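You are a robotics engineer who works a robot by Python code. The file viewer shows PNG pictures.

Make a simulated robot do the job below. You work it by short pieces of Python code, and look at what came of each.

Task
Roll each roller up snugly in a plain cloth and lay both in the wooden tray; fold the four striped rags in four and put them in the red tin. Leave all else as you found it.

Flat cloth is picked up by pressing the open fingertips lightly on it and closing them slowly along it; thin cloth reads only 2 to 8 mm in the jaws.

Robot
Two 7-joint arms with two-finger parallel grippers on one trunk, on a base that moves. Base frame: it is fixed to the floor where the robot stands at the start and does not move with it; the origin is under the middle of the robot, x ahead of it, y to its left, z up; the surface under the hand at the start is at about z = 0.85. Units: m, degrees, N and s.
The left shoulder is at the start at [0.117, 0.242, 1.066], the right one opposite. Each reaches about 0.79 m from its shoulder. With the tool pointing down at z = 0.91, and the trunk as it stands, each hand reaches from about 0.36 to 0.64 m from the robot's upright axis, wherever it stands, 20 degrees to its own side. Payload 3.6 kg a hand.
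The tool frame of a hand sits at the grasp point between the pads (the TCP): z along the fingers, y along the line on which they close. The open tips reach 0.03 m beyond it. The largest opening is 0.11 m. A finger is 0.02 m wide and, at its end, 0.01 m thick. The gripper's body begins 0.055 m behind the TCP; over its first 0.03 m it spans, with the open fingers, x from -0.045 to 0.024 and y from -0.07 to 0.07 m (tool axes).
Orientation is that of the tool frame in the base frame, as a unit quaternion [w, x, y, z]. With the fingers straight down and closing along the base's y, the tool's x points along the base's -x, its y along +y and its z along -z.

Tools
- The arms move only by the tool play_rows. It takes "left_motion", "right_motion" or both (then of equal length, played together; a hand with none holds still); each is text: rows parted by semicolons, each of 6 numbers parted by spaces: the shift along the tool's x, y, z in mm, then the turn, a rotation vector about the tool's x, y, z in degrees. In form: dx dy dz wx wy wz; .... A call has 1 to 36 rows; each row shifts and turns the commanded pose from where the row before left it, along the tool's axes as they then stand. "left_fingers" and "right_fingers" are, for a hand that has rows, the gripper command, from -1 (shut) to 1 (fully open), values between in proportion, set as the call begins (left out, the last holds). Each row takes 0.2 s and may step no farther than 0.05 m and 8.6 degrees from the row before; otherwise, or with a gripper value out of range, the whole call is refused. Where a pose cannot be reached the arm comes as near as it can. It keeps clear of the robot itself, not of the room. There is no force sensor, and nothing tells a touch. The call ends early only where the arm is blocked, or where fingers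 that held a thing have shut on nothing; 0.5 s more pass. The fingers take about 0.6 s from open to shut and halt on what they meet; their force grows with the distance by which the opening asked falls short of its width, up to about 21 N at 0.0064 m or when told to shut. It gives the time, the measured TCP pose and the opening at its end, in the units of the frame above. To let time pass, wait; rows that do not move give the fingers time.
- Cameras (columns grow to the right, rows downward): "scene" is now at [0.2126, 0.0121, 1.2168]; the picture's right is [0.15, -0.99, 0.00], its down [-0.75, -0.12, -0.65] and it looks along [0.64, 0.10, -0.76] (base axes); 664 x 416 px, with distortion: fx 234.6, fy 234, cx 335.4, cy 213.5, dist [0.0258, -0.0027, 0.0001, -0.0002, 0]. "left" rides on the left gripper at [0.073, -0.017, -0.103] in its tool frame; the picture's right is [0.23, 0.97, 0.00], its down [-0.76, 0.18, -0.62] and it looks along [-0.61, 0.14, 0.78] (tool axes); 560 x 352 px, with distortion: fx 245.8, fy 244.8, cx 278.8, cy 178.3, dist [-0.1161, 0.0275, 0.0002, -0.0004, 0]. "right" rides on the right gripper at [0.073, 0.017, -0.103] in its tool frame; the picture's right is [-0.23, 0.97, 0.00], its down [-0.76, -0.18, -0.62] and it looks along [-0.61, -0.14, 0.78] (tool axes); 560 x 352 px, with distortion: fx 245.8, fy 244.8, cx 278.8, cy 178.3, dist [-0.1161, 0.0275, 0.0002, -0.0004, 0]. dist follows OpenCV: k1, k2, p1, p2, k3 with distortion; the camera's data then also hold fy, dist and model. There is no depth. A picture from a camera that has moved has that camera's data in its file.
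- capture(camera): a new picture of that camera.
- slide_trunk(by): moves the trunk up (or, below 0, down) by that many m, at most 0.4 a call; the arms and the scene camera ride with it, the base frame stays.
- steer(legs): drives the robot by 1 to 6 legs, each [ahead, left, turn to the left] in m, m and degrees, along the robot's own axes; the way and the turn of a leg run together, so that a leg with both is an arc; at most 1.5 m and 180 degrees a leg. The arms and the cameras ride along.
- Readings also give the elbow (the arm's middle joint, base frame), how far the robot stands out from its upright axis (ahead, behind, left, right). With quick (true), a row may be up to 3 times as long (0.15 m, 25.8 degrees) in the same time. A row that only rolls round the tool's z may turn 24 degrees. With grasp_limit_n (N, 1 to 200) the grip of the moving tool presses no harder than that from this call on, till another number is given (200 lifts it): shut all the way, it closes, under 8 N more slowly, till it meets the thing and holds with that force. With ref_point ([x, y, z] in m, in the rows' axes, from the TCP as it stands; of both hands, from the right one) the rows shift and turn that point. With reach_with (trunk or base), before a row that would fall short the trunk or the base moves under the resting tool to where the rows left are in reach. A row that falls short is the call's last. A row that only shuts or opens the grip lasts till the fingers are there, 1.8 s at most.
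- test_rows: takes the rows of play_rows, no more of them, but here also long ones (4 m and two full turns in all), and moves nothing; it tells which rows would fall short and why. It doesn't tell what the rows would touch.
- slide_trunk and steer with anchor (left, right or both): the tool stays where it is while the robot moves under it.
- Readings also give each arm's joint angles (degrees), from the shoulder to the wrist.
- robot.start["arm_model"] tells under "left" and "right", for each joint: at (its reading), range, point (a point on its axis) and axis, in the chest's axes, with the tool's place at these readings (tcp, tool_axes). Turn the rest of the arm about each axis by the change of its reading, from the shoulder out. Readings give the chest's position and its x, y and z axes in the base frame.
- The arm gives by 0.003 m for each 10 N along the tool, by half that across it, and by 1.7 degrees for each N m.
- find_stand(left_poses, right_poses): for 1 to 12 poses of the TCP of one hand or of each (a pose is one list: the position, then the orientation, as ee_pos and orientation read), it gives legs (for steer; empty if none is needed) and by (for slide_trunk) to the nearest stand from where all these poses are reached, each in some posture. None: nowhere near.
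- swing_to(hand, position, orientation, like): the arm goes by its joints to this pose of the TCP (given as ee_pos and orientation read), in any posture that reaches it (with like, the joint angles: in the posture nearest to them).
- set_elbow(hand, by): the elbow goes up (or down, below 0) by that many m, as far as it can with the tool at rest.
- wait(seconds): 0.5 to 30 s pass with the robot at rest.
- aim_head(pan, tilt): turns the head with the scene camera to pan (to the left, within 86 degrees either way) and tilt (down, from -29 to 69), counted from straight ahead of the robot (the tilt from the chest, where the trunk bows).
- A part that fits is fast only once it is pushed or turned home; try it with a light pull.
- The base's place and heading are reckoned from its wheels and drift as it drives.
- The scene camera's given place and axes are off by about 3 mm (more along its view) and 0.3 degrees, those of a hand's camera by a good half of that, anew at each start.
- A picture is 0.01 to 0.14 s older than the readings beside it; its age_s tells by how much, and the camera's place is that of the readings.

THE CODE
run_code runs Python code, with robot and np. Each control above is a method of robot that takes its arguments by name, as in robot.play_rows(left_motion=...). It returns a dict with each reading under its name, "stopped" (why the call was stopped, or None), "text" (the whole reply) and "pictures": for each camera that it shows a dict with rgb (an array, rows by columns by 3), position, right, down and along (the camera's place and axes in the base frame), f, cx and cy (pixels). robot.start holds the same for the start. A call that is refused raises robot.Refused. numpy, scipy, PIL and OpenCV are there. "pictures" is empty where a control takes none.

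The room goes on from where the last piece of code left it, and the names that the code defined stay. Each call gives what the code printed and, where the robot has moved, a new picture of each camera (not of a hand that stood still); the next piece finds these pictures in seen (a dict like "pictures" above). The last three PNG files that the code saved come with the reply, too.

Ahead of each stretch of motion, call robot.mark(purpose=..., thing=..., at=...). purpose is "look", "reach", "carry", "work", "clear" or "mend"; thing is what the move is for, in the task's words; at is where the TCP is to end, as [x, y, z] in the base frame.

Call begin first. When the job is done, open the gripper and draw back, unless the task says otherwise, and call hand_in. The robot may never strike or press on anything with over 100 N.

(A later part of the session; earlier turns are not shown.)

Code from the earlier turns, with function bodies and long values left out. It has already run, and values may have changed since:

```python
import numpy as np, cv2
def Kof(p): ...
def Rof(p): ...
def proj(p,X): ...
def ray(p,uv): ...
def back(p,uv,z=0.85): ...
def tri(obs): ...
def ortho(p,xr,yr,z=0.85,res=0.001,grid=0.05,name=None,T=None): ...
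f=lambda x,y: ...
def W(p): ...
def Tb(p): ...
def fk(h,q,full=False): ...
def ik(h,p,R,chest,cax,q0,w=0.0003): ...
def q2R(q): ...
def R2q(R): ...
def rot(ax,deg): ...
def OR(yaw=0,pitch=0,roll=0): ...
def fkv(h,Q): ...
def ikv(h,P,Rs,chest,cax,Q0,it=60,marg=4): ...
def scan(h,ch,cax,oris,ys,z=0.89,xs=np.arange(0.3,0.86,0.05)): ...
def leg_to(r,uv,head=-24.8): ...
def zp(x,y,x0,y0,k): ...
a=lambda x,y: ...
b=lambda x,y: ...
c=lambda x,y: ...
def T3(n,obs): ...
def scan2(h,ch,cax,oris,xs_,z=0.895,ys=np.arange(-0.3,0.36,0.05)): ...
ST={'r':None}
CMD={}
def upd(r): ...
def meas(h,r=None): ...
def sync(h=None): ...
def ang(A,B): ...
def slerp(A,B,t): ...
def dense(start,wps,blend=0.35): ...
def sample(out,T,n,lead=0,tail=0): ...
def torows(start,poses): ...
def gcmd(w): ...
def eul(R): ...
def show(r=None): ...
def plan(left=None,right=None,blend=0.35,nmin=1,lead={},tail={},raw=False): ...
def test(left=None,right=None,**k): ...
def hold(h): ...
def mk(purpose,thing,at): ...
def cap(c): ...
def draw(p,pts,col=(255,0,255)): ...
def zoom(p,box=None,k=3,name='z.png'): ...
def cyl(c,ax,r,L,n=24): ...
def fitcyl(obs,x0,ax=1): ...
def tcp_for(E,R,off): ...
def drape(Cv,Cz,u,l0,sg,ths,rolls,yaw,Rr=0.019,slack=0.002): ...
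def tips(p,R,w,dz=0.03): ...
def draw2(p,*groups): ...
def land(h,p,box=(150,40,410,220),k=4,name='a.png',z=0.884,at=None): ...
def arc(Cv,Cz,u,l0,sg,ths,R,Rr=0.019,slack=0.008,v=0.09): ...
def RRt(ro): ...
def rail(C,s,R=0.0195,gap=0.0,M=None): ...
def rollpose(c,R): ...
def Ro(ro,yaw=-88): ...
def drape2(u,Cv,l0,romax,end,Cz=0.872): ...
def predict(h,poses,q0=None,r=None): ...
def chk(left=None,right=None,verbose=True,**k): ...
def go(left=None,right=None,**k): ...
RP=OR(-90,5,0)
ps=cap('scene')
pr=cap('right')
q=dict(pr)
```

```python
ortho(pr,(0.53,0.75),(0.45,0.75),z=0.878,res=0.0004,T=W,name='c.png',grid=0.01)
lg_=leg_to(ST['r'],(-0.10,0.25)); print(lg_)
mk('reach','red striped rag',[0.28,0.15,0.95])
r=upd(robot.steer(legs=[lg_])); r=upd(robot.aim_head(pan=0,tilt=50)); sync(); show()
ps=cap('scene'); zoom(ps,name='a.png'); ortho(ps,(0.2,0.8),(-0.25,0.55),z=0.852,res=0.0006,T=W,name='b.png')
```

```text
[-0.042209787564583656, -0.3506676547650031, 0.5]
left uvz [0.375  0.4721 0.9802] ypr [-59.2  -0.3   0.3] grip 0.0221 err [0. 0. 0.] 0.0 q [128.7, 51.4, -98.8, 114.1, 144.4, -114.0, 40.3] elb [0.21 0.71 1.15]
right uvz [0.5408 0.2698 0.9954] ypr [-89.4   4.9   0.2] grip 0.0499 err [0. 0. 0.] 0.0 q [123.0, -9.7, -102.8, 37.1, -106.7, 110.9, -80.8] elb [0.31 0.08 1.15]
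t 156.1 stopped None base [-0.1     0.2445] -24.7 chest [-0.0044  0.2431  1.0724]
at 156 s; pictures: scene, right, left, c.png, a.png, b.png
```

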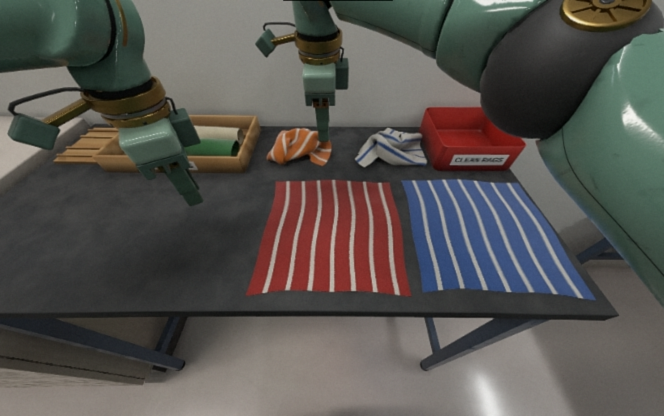

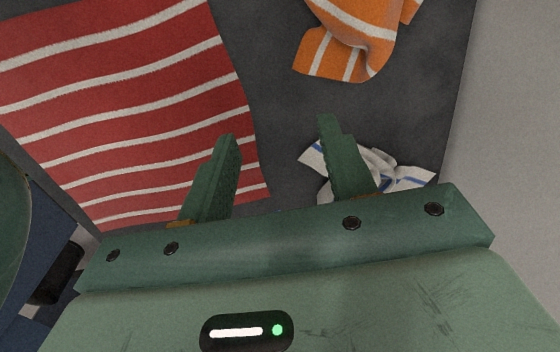

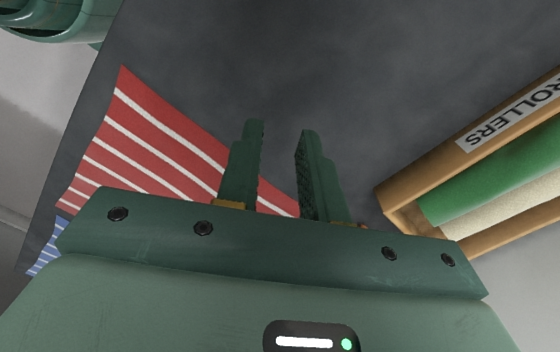

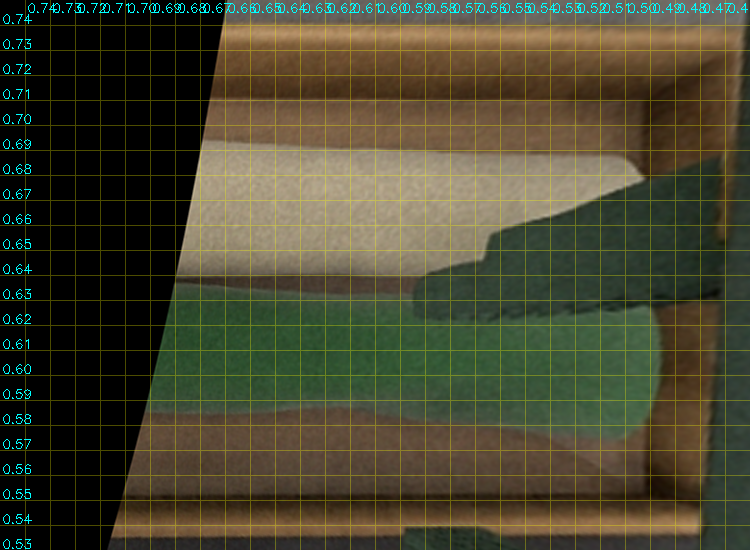

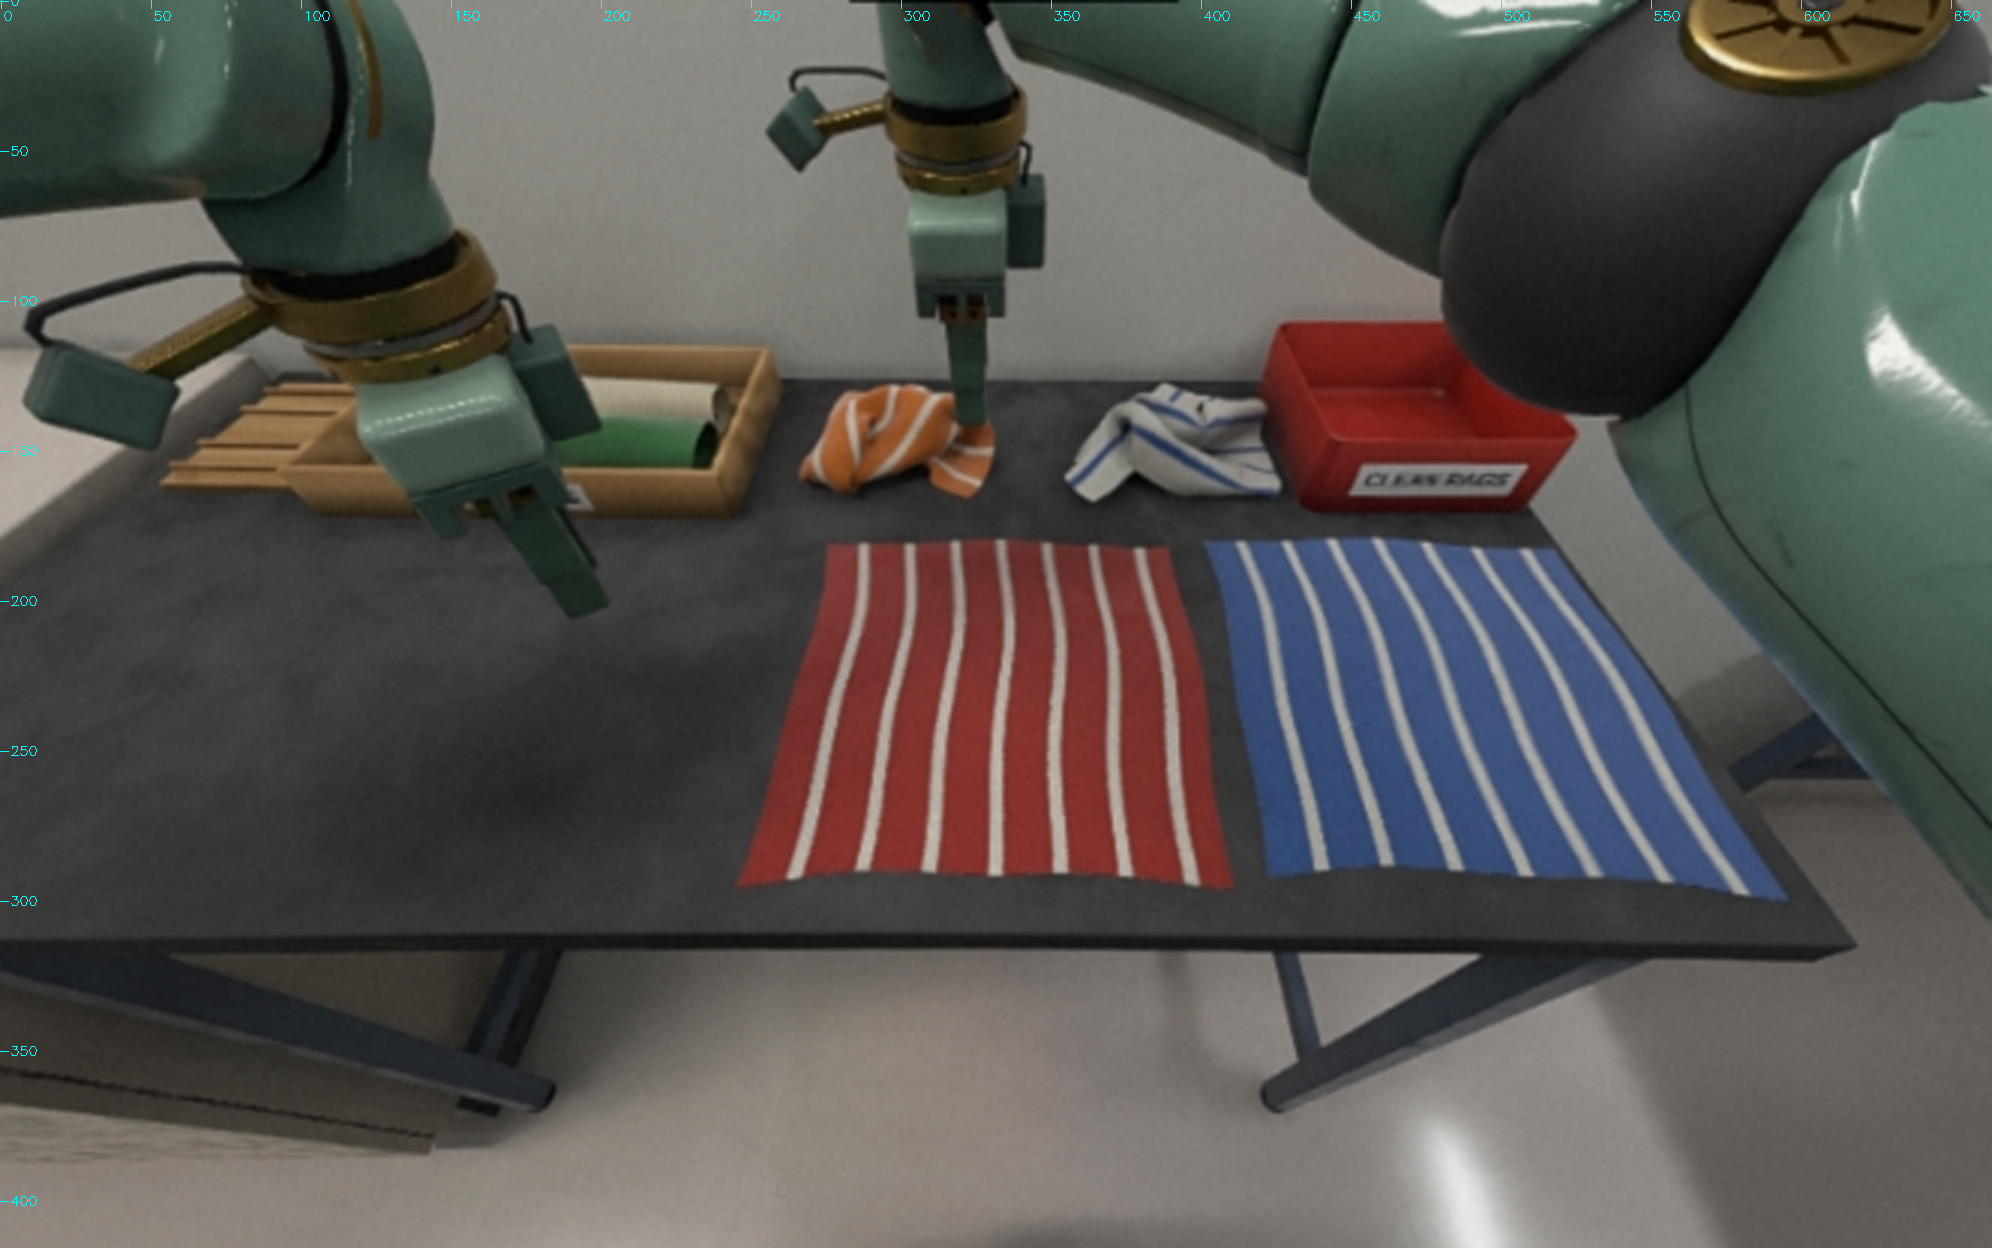

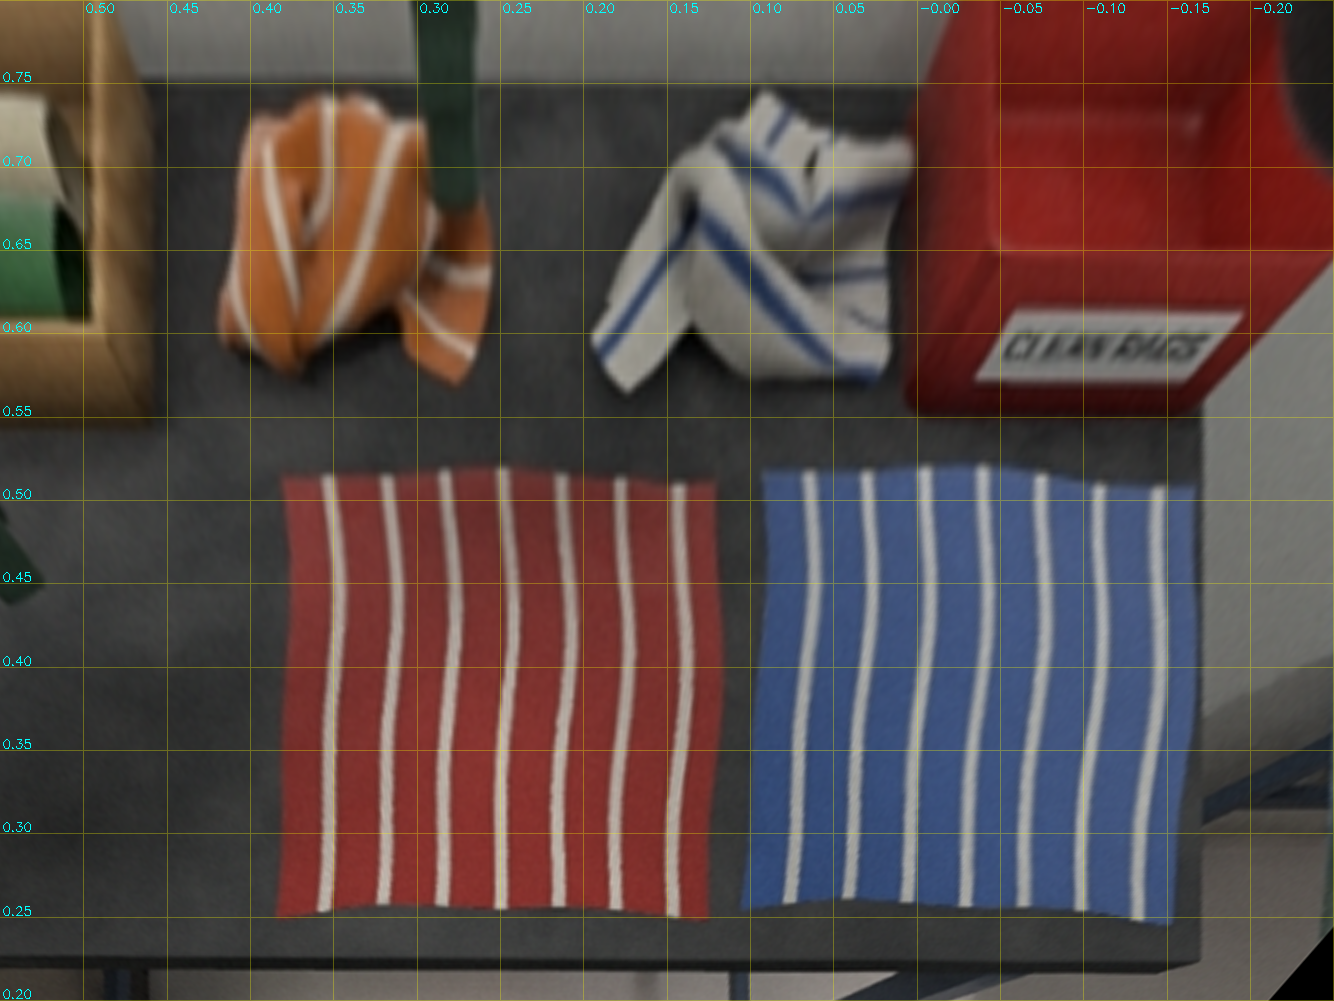

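```python
R0=OR(0,0,0)
Lw=[([0.505,0.358,0.94],R0),([0.511,0.355,0.897],None,0.1)]
Rw=[([0.507,0.150,0.95],R0),([0.508,0.147,0.897],None,0.1)]
L3=[([0.511,0.341,0.882],None),([0.39,0.341,0.98],None),([0.271,0.344,0.89],None)]; R3=[([0.508,0.161,0.882],None),([0.39,0.161,0.98],None),([0.271,0.166,0.89],None)]
chk(Lw+L3,Rw+R3); test(Lw+L3,Rw+R3)
mk('reach','far corners of red striped rag',[0.508,0.147,0.883])
go(left=Lw,right=Rw,lg=0.031,rg=0.031)
pl=cap('left'); pr=cap('right'); land('left',pl,name='a.png',z=0.883); land('right',pr,name='b.png')
```

```text
left 20 rows; elbow min z 1.129 end [0.27 0.61 1.19] ik err 0.0000 margins [34. 41. 33. 11. 21. 52. 53.] q end [ 132.   29. -114.  133.  124.  -80.  119.]
right 20 rows; elbow min z 1.125 end [ 0.3  -0.12  1.13] ik err 0.0000 margins [42. 17. 40. 13. 53. 55. 14.] q end [ 120.   28. -101.  131. -111.   94. -107.]
20 rows: every row is in reach
left uvz [0.5099 0.3541 0.8979] ypr [-0.2  0.1  0.2] grip 0.031 err [-1.1 -0.9  0.9] 0.3 q [119.6, 18.9, -109.4, 74.8, 135.5, -95.6, 80.8] elb [0.31 0.56 1.13]
right uvz [0.5079 0.1471 0.8971] ypr [-0.3 -0.   0.2] grip 0.0307 err [-0.1  0.1  0.1] 0.4 q [118.7, 17.5, -108.0, 74.2, -103.0, 96.2, -155.4] elb [ 0.31 -0.07  1.13]
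t 159.7 stopped None base [-0.1     0.2445] -24.7 chest [-0.0044  0.2429  1.0724]
at 160 s; pictures: scene, right, left, a.png, b.png
```

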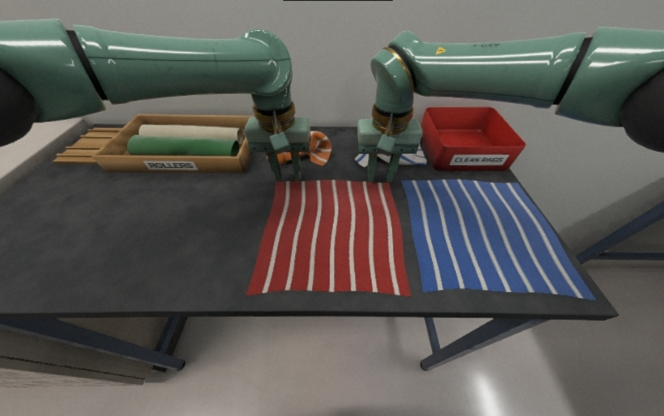

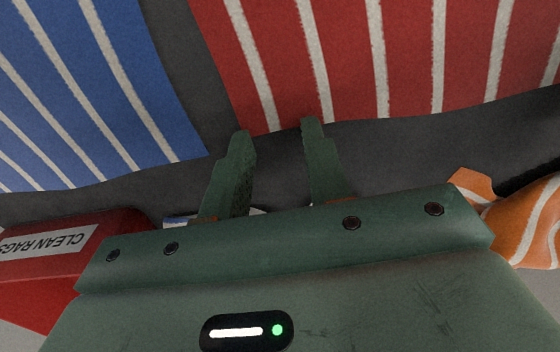

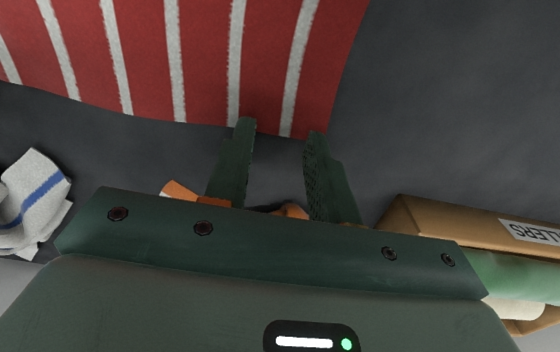

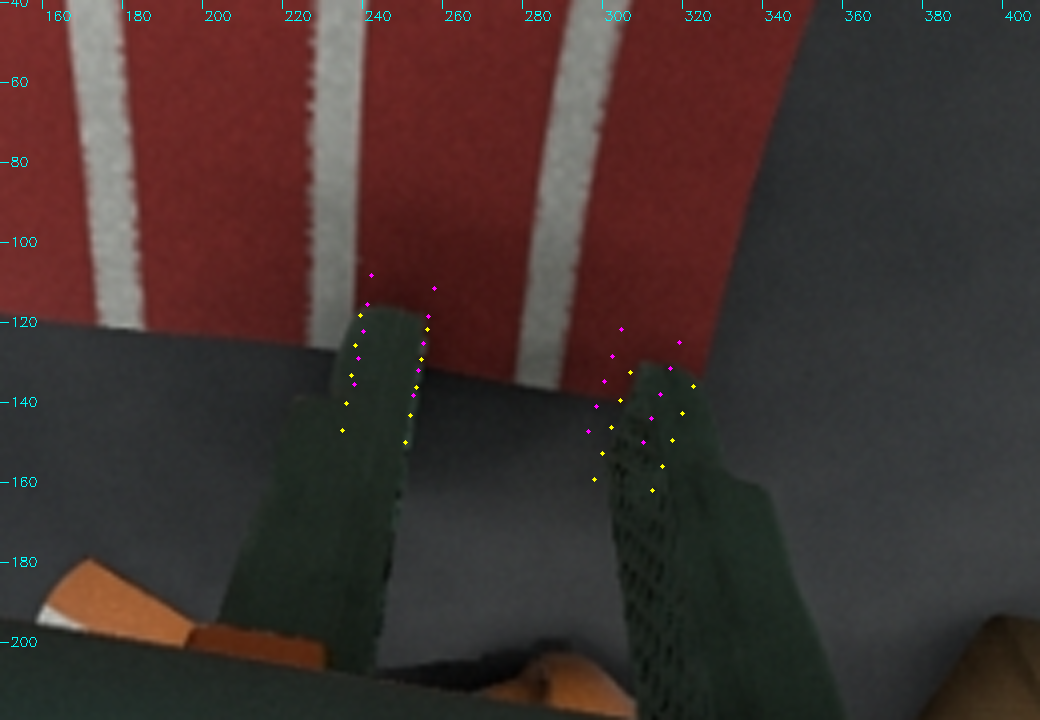

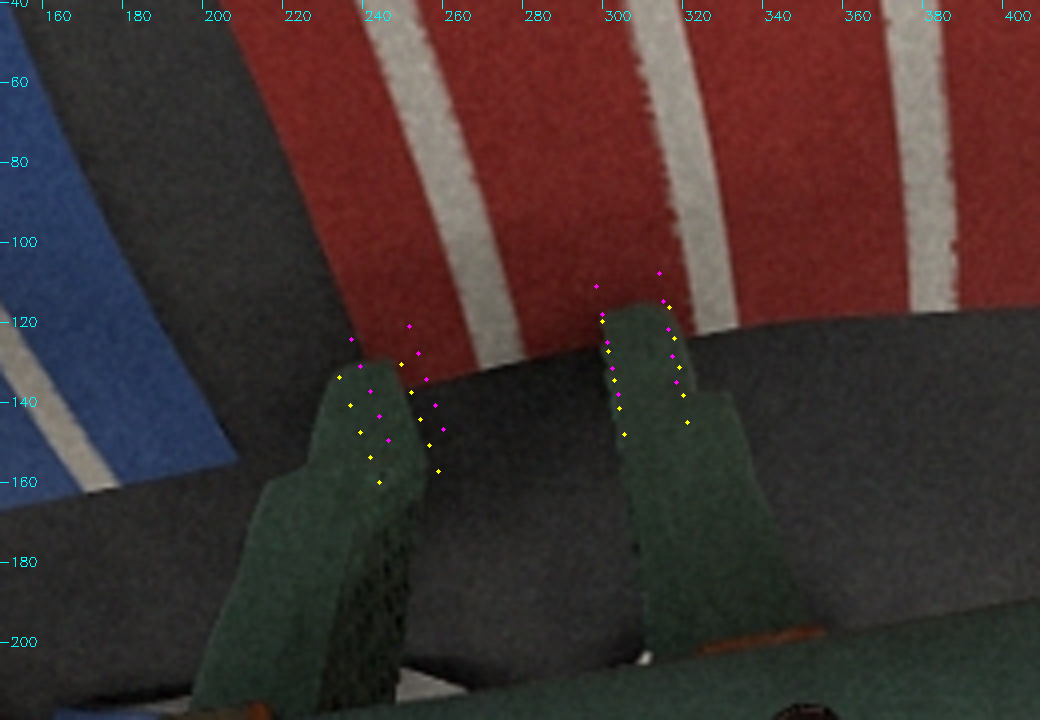

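```python
go(left=[([0.511,0.356,0.891],None,0.05),([0.511,0.356,0.881],None,0.04),([0.511,0.341,0.881],None,0.06)],right=[([0.506,0.150,0.891],None,0.05),([0.506,0.150,0.882],None,0.04),([0.506,0.165,0.882],None,0.06)],blend=0.0,nmin=5)
go(left=hold('left'),right=hold('right'),lg=0,rg=0)
pl=cap('left'); pr=cap('right'); zoom(pl,(0,0,460,220),k=2.5,name='a.png'); zoom(pr,(100,0,560,220),k=2.5,name='b.png')
```

```text
left uvz [0.51   0.3408 0.8836] ypr [-0.   0.2  0.3] grip 0.031 err [-1.  -0.2  2.6] 0.3 q [117.7, 16.8, -109.4, 73.4, 133.9, -94.2, 81.2] elb [0.32 0.55 1.12]
right uvz [0.5057 0.1648 0.886 ] ypr [-0.3  0.   0.4] grip 0.0304 err [-0.3 -0.2  4. ] 0.5 q [117.1, 15.0, -107.7, 72.8, -103.2, 95.1, -153.6] elb [ 0.32 -0.05  1.12]
t 161.2 stopped None base [-0.1001  0.2445] -24.7 chest [-0.0052  0.2427  1.0725]
left uvz [0.5102 0.3406 0.8838] ypr [0.1 0.2 0.2] grip 0.0022 err [-0.8 -0.4  2.8] 0.3 q [117.7, 16.8, -109.3, 73.4, 133.9, -94.2, 81.4] elb [0.32 0.55 1.12]
right uvz [0.5054 0.1653 0.8862] ypr [-0.4  0.2  0.4] grip 0.0029 err [-0.6  0.3  4.2] 0.6 q [117.1, 15.1, -107.6, 73.1, -103.3, 94.9, -153.3] elb [ 0.32 -0.05  1.12]
t 166.4 stopped None base [-0.1     0.2445] -24.7 chest [-0.005   0.2429  1.0725]
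at 166 s; pictures: scene, right, left, a.png, b.png
```

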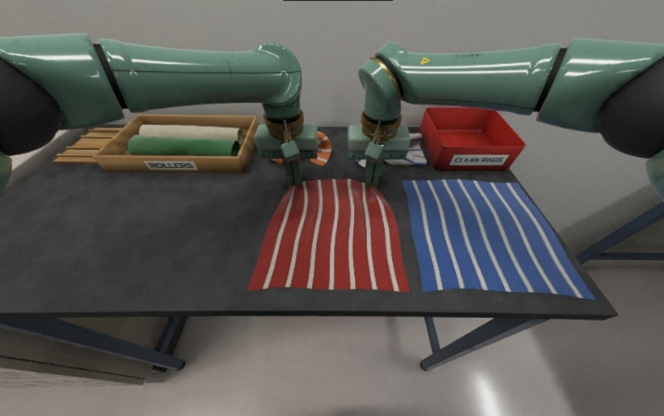

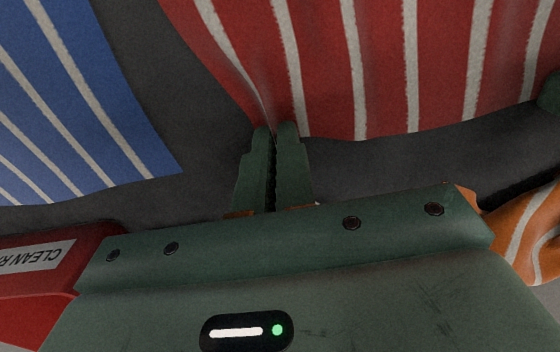

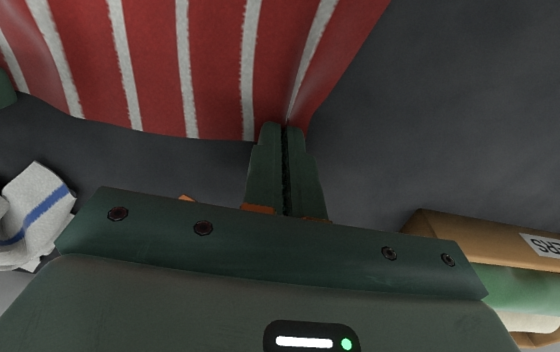

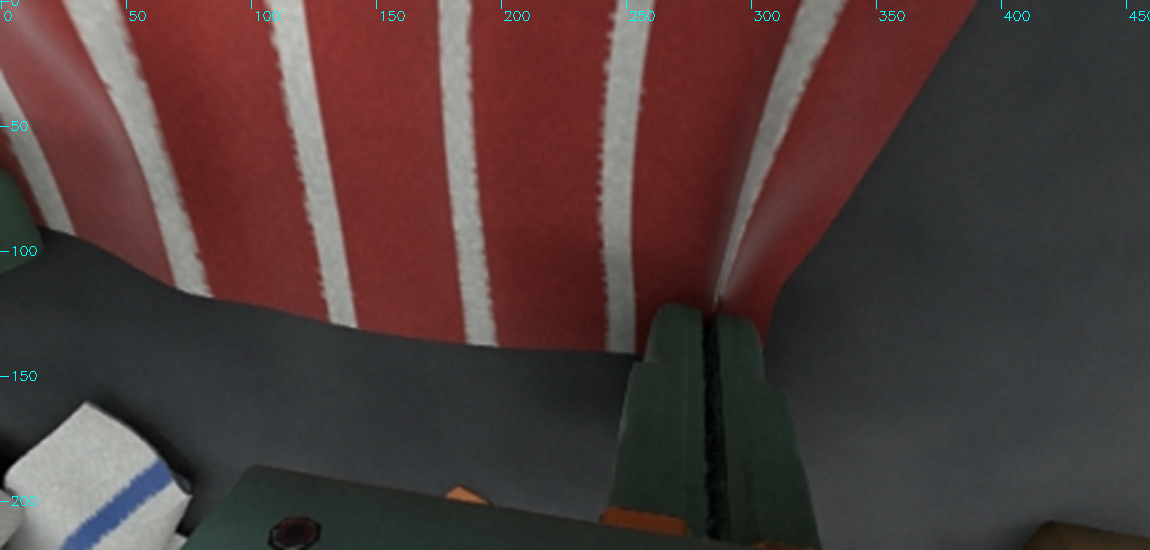

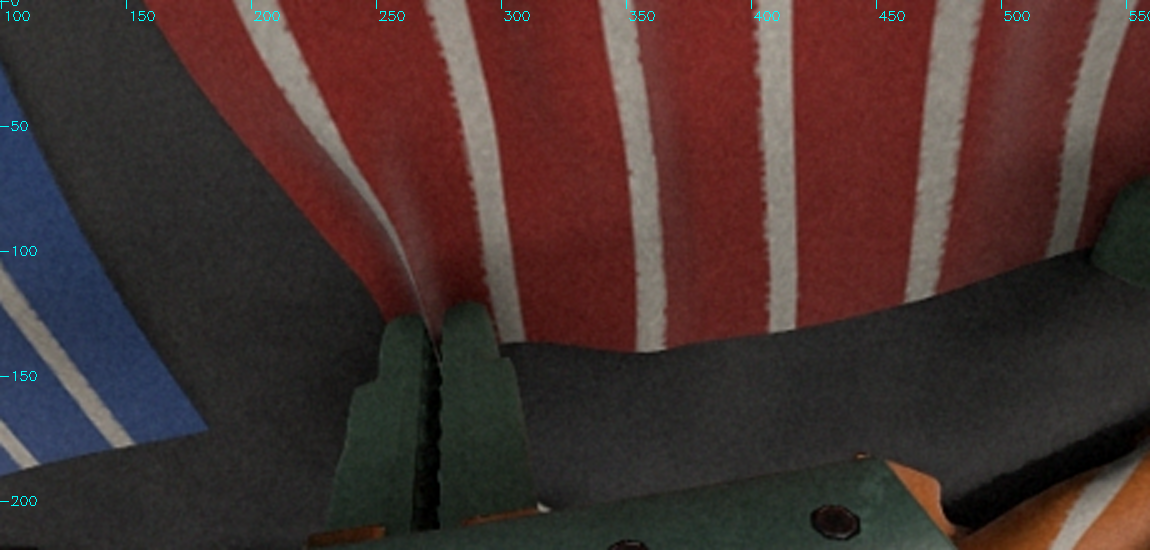

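```python
src7=r'''
def mask(p,kind):
    a=p['rgb'].astype(float); r,g,b=a[...,0],a[...,1],a[...,2]
    if kind=='red': return (r>1.6*g)&(r>1.6*b)&(r>50)
    if kind=='blue': return (b>1.5*r)&(b>1.2*g)&(b>60)
    if kind=='orange': return (r>1.35*g)&(g>1.3*b)&(r>70)
def foldpath(p0,p1,R,h=0.10,n=8,v=0.14,R1=None,zend=None):
    p0=np.array(p0,float); p1=np.array(p1,float); w=[]
    for k in range(1,n+1):
        s=k/n; a=np.pi*s
        t=0.65*s+0.35*(1-np.cos(a))/2
        p=p0+(p1-p0)*t; p[2]+=h*np.sin(a)
        w.append((p,R if R1 is None else slerp(R,R1,s),v if k<n else v*0.6))
    return w
'''
open('h7.py','w').write(src7); exec(src7)
ps=cap('scene'); ortho(ps,(0.2,0.56),(0.08,0.42),z=0.852,res=0.0005,T=W,name='a.png',grid=0.02)
Lw=foldpath(CMD['left'][0],[0.279,0.346,0.895],R0); Rw=foldpath(CMD['right'][0],[0.277,0.166,0.896],R0)
mk('work','red striped rag, first fold',Rw[-1][0])
go(left=Lw,right=Rw)
pl=cap('left'); pr=cap('right'); zoom(pl,(0,0,560,240),k=2,name='b.png'); zoom(pr,(0,0,560,240),k=2,name='c.png')
```

```text
left uvz [0.2774 0.3463 0.8949] ypr [-0.   0.4  0.1] grip 0.0019 err [-1.6  0.3 -0.1] 0.5 q [132.3, 30.0, -112.9, 132.3, 124.8, -81.2, 118.7] elb [0.27 0.62 1.19]
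right uvz [0.2769 0.1668 0.8959] ypr [-0.4  0.1 -0.1] grip 0.0029 err [-0.1  0.8 -0.1] 0.4 q [120.4, 27.6, -100.4, 129.4, -110.7, 94.8, -108.2] elb [ 0.3  -0.12  1.14]
t 169.4 stopped None base [-0.1     0.2445] -24.7 chest [-0.0045  0.2432  1.0729]
at 169 s; pictures: scene, right, left, a.png, b.png, c.png
```

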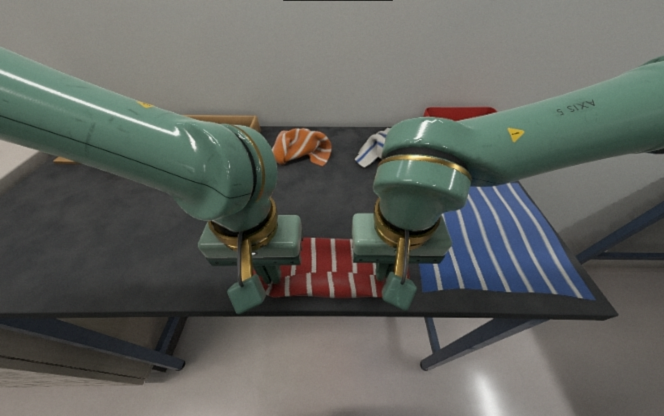

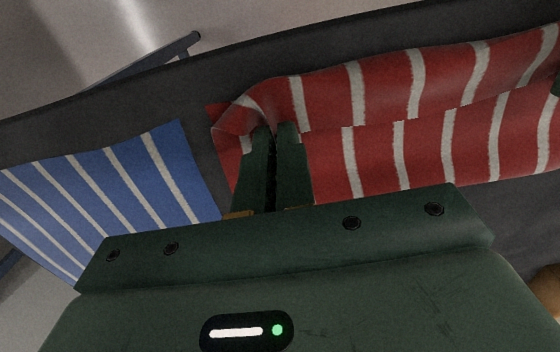

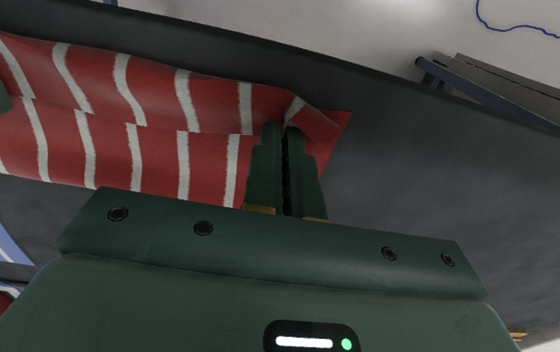

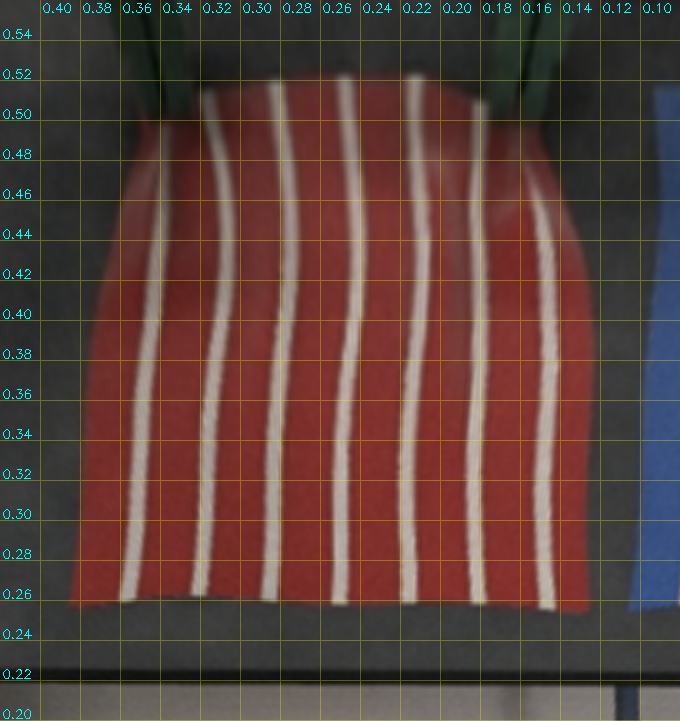

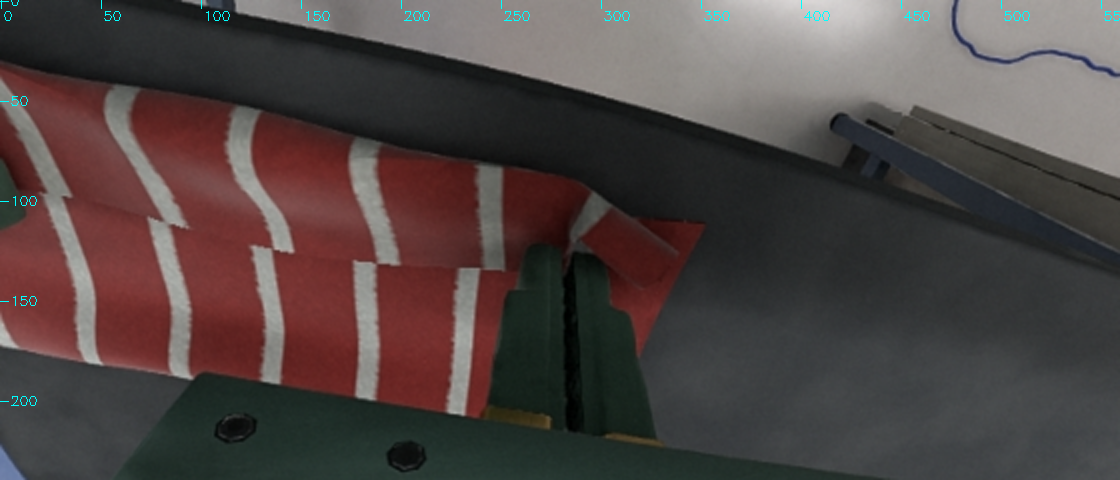

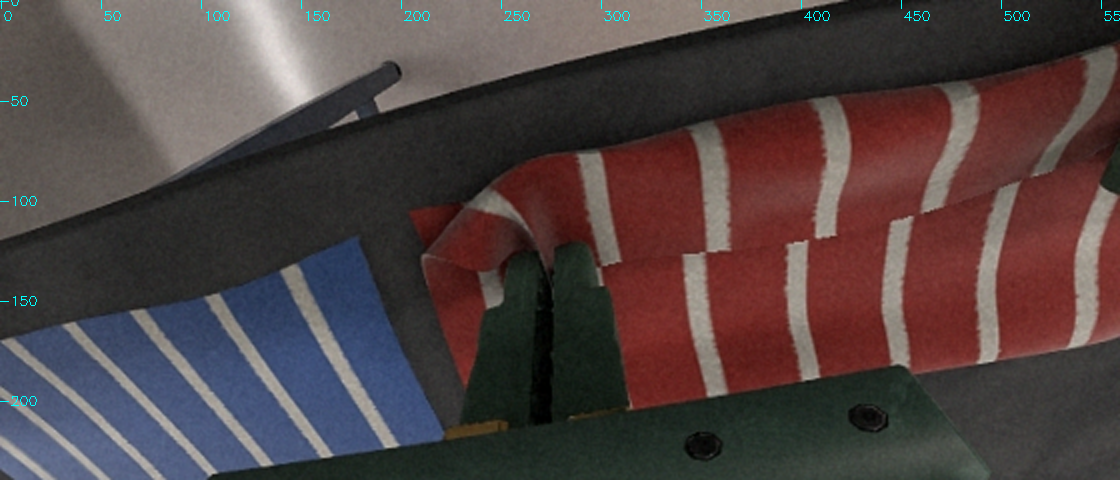

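```python
def both(pts,vl,vr,R=None,dl=(0,0,0),dr=(0,0,0)):
    return ([(np.array([u,vl,0.884+h])+dl,R,s) for u,h,s in pts],[(np.array([u,vr,0.885+h])+dr,R,s) for u,h,s in pts])
Lw,Rw=both([(0.315,0.06,0.14),(0.385,0.108,0.14),(0.44,0.085,0.1)],0.346,0.166,R0)
mk('mend','red striped rag, first fold',Rw[-1][0])
go(left=Lw,right=Rw)
ps=cap('scene'); zoom(ps,(220,130,440,320),k=4,name='a.png'); pl=cap('left'); zoom(pl,(0,0,560,240),k=2,name='b.png')
```

```text
left uvz [0.4386 0.3455 0.97  ] ypr [-0.  -0.   0.1] grip 0.0019 err [-1.4 -0.5  1. ] 0.1 q [131.9, 24.2, -109.3, 92.8, 143.7, -98.2, 92.7] elb [0.28 0.59 1.19]
right uvz [0.44   0.1664 0.9701] ypr [-0.2 -0.2 -0. ] grip 0.0029 err [-0.   0.4  0.1] 0.3 q [127.6, 21.2, -103.4, 90.0, -101.4, 102.9, -146.3] elb [ 0.3  -0.08  1.17]
t 171.7 stopped None base [-0.1     0.2445] -24.7 chest [-0.0045  0.2431  1.0729]
at 172 s; pictures: scene, right, left, a.png, b.png
```

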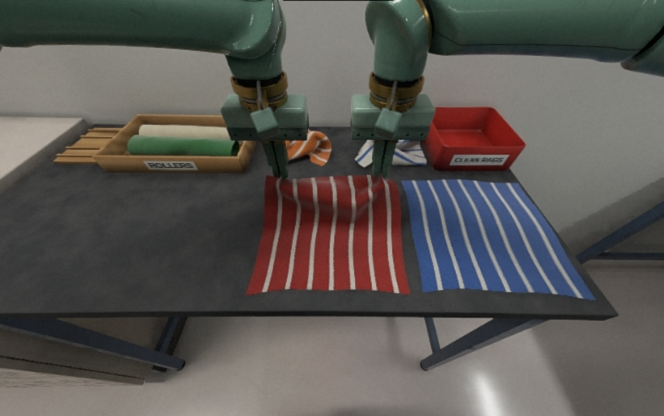

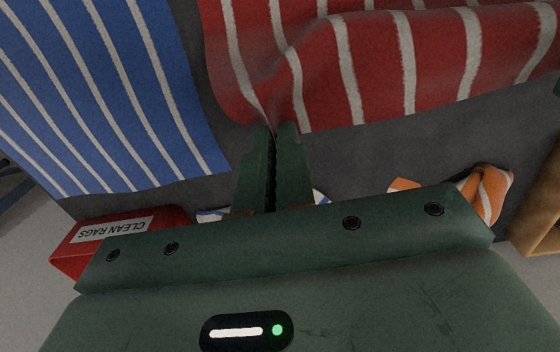

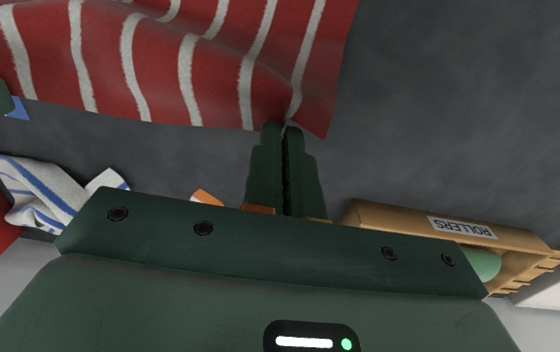

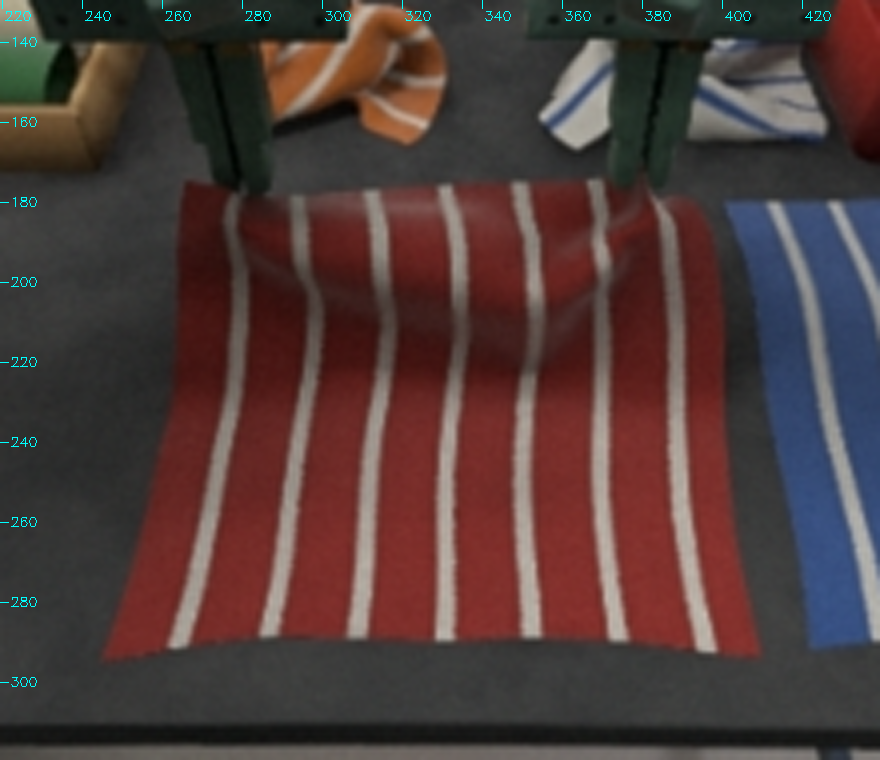

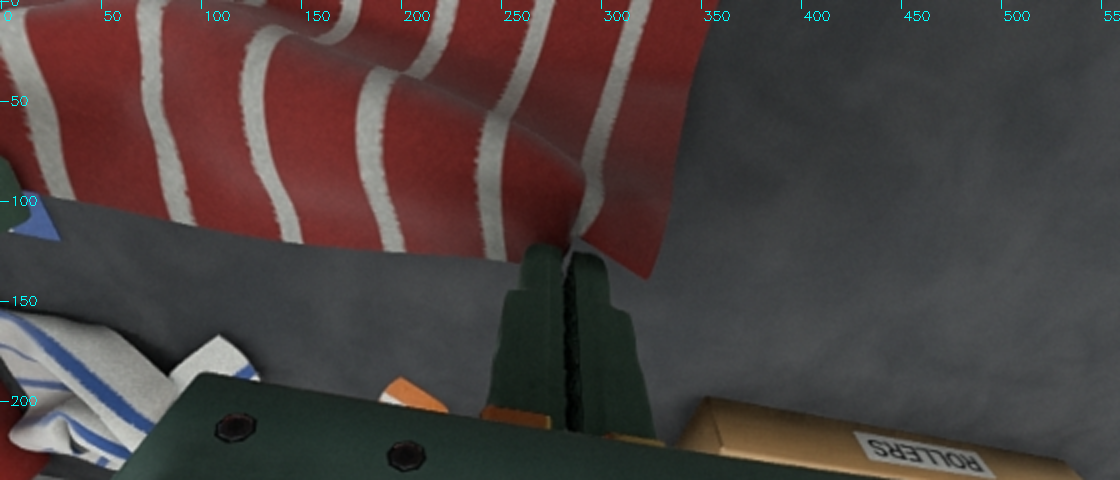

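```python
import inspect
show()
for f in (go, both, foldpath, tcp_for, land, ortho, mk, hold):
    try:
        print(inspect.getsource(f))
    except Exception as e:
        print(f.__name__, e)
import glob,os
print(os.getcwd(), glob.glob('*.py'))
p=cap('scene')
zoom(p,(150,60,560,416),2,'a.png')
```

```text
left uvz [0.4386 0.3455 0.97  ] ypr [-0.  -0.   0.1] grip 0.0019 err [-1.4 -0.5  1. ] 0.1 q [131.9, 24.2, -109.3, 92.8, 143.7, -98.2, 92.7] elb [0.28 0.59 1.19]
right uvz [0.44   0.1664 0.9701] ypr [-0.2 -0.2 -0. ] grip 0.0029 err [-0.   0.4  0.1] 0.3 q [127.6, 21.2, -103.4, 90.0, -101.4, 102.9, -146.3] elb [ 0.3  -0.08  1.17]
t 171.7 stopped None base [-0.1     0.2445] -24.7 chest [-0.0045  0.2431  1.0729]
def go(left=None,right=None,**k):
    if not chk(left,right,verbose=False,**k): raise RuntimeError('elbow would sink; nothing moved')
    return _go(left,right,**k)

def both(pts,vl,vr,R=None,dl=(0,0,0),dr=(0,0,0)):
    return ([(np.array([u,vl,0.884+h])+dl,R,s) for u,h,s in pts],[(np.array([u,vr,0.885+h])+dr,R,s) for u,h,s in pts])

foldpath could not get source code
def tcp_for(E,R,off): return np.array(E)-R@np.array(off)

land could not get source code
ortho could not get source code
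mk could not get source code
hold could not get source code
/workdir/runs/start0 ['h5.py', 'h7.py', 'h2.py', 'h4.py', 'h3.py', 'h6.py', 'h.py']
at 172 s; pictures: a.png
```

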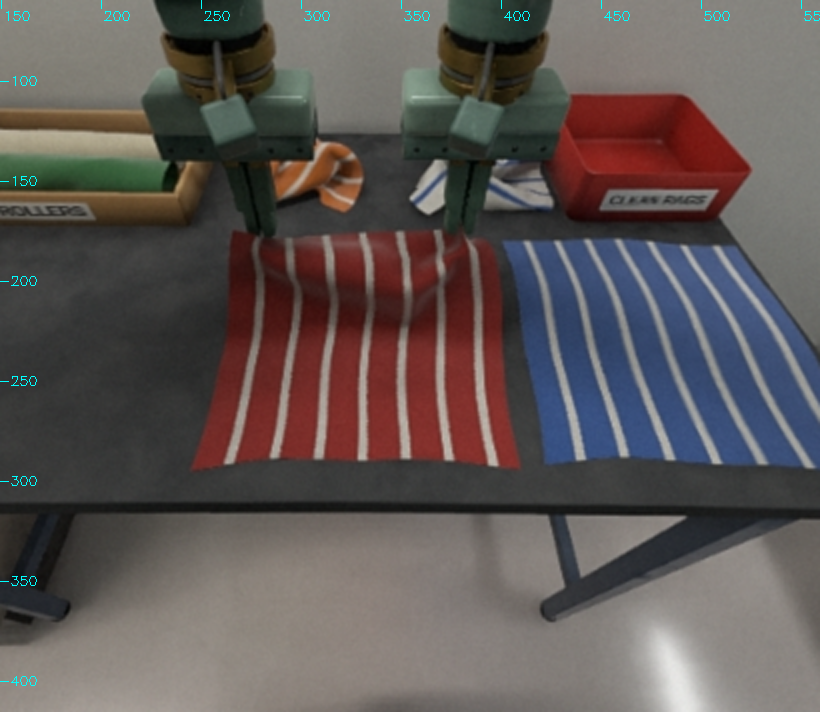

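```python
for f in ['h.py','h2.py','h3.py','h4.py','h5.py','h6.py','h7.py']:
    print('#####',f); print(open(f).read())
from PIL import Image
pl=cap('left'); pr=cap('right')
Image.fromarray(np.hstack([pl['rgb'],pr['rgb']])).resize((1680,528)).save('a.png')
```

```text
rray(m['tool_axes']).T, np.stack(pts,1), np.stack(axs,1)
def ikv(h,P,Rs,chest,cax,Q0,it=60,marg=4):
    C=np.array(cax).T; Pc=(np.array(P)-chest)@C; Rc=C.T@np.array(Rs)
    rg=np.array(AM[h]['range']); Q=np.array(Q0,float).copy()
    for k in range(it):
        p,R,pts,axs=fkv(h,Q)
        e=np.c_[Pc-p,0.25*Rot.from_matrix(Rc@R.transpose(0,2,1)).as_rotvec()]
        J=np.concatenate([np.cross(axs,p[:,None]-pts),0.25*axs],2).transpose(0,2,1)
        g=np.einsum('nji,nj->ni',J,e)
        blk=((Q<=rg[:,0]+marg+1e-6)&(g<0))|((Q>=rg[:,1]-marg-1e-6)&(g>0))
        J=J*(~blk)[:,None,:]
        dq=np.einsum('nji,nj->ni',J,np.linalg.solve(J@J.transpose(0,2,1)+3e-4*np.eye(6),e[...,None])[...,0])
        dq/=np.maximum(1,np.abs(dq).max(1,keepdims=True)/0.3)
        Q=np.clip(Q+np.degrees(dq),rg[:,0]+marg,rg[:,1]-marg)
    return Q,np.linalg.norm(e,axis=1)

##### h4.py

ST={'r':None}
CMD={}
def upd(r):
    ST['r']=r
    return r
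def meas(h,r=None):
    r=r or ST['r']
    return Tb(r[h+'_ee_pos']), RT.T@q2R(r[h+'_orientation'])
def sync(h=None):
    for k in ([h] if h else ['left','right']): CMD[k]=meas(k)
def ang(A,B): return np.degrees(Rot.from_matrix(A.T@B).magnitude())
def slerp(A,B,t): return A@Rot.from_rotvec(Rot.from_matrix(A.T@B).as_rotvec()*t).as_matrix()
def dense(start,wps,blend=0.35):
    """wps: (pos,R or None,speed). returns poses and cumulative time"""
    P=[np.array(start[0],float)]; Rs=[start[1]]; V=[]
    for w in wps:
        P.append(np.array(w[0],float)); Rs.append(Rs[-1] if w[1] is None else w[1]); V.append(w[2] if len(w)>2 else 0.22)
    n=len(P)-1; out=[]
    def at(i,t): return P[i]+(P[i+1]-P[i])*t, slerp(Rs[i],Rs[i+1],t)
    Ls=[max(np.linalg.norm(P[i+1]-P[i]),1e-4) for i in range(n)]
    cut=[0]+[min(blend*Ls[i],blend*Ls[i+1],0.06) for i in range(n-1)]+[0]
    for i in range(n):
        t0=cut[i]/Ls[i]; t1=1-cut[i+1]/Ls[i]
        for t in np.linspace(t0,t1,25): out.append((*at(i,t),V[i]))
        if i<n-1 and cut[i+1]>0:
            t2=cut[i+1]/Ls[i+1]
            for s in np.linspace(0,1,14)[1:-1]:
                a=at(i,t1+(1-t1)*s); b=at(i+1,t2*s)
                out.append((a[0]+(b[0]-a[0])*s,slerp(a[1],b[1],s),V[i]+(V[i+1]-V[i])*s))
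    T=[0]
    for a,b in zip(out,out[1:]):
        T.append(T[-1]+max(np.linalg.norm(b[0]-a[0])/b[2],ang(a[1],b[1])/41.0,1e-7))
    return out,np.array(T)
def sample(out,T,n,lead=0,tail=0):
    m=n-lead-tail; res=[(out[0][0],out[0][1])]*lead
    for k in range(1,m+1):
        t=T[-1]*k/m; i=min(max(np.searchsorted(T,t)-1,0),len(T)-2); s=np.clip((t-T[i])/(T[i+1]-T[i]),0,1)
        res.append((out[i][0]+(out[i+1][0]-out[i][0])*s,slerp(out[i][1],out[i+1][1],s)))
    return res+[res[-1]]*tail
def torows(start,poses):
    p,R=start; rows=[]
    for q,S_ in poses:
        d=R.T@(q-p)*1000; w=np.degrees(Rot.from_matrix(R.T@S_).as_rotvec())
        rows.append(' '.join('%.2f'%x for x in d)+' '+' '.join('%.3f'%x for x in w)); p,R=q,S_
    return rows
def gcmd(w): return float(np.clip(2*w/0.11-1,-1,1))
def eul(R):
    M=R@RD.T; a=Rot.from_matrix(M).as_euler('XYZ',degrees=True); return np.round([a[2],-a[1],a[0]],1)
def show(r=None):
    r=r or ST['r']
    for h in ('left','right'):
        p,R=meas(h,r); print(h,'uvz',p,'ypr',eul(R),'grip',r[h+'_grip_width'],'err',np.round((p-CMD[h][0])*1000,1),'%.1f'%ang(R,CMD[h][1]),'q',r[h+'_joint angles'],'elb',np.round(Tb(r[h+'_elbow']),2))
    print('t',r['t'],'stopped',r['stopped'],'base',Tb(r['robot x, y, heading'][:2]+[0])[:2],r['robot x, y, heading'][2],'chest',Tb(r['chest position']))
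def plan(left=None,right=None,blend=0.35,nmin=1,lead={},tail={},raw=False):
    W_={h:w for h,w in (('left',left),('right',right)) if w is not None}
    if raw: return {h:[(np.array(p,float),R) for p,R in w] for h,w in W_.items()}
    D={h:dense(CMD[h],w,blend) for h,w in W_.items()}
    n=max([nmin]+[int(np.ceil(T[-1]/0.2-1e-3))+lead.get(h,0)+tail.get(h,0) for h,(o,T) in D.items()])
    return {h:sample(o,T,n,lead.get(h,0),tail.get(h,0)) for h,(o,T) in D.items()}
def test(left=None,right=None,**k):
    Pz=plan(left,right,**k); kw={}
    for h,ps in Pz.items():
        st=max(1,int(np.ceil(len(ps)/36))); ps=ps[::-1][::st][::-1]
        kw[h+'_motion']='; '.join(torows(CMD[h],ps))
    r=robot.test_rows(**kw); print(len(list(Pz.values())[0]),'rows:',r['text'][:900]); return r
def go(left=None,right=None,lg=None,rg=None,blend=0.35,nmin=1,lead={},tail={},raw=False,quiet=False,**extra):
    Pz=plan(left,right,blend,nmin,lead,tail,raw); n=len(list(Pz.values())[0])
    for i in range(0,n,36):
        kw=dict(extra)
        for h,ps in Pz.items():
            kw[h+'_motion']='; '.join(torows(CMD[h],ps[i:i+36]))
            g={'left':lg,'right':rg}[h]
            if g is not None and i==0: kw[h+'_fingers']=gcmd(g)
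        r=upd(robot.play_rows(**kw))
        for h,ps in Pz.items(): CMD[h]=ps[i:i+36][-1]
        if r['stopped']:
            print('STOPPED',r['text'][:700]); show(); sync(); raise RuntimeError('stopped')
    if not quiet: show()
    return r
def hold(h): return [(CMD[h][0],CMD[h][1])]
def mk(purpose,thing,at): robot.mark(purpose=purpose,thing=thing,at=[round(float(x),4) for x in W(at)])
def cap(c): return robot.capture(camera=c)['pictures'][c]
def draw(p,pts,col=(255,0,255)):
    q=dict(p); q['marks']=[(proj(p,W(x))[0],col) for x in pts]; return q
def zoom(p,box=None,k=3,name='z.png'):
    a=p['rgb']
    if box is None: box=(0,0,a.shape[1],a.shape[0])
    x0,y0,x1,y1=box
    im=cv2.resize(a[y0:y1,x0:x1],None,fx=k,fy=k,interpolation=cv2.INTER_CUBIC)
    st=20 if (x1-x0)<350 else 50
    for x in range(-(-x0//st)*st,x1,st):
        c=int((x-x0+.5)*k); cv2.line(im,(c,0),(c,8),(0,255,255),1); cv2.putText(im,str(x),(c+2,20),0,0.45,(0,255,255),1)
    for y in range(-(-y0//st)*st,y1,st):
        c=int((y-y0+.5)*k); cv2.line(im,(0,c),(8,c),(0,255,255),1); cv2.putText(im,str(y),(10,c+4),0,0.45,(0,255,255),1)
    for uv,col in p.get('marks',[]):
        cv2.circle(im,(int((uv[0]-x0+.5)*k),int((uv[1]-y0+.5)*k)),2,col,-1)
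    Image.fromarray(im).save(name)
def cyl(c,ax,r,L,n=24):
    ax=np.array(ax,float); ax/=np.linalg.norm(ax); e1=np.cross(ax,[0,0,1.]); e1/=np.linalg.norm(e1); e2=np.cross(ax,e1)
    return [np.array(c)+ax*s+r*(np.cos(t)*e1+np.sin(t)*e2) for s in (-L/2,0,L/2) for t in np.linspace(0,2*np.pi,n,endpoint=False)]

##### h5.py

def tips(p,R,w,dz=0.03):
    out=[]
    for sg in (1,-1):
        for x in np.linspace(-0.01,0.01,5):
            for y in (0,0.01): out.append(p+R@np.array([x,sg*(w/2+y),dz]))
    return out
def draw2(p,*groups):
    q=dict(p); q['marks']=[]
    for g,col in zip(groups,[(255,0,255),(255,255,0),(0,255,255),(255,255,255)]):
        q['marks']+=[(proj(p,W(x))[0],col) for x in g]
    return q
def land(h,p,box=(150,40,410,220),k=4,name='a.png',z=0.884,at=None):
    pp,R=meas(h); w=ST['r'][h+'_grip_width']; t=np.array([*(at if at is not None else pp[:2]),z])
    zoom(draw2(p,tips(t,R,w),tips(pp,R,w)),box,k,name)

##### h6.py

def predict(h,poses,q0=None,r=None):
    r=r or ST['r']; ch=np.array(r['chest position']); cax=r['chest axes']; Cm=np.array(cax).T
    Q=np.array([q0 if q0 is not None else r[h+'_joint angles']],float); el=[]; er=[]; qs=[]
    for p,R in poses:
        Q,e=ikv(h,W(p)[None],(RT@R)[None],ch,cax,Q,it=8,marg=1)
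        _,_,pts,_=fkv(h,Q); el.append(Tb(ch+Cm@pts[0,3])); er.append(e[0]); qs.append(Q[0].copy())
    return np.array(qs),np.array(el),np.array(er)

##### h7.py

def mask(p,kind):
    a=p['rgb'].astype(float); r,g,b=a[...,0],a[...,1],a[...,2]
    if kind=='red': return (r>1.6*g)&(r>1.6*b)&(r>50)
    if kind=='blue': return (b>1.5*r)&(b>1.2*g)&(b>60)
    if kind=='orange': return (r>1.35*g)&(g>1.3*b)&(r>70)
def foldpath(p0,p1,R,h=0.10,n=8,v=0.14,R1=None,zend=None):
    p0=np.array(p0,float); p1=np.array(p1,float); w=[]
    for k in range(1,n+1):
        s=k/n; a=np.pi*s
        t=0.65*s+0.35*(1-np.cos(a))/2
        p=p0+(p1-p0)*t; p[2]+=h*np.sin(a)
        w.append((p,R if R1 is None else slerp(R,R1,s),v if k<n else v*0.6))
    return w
at 172 s; pictures: a.png
```

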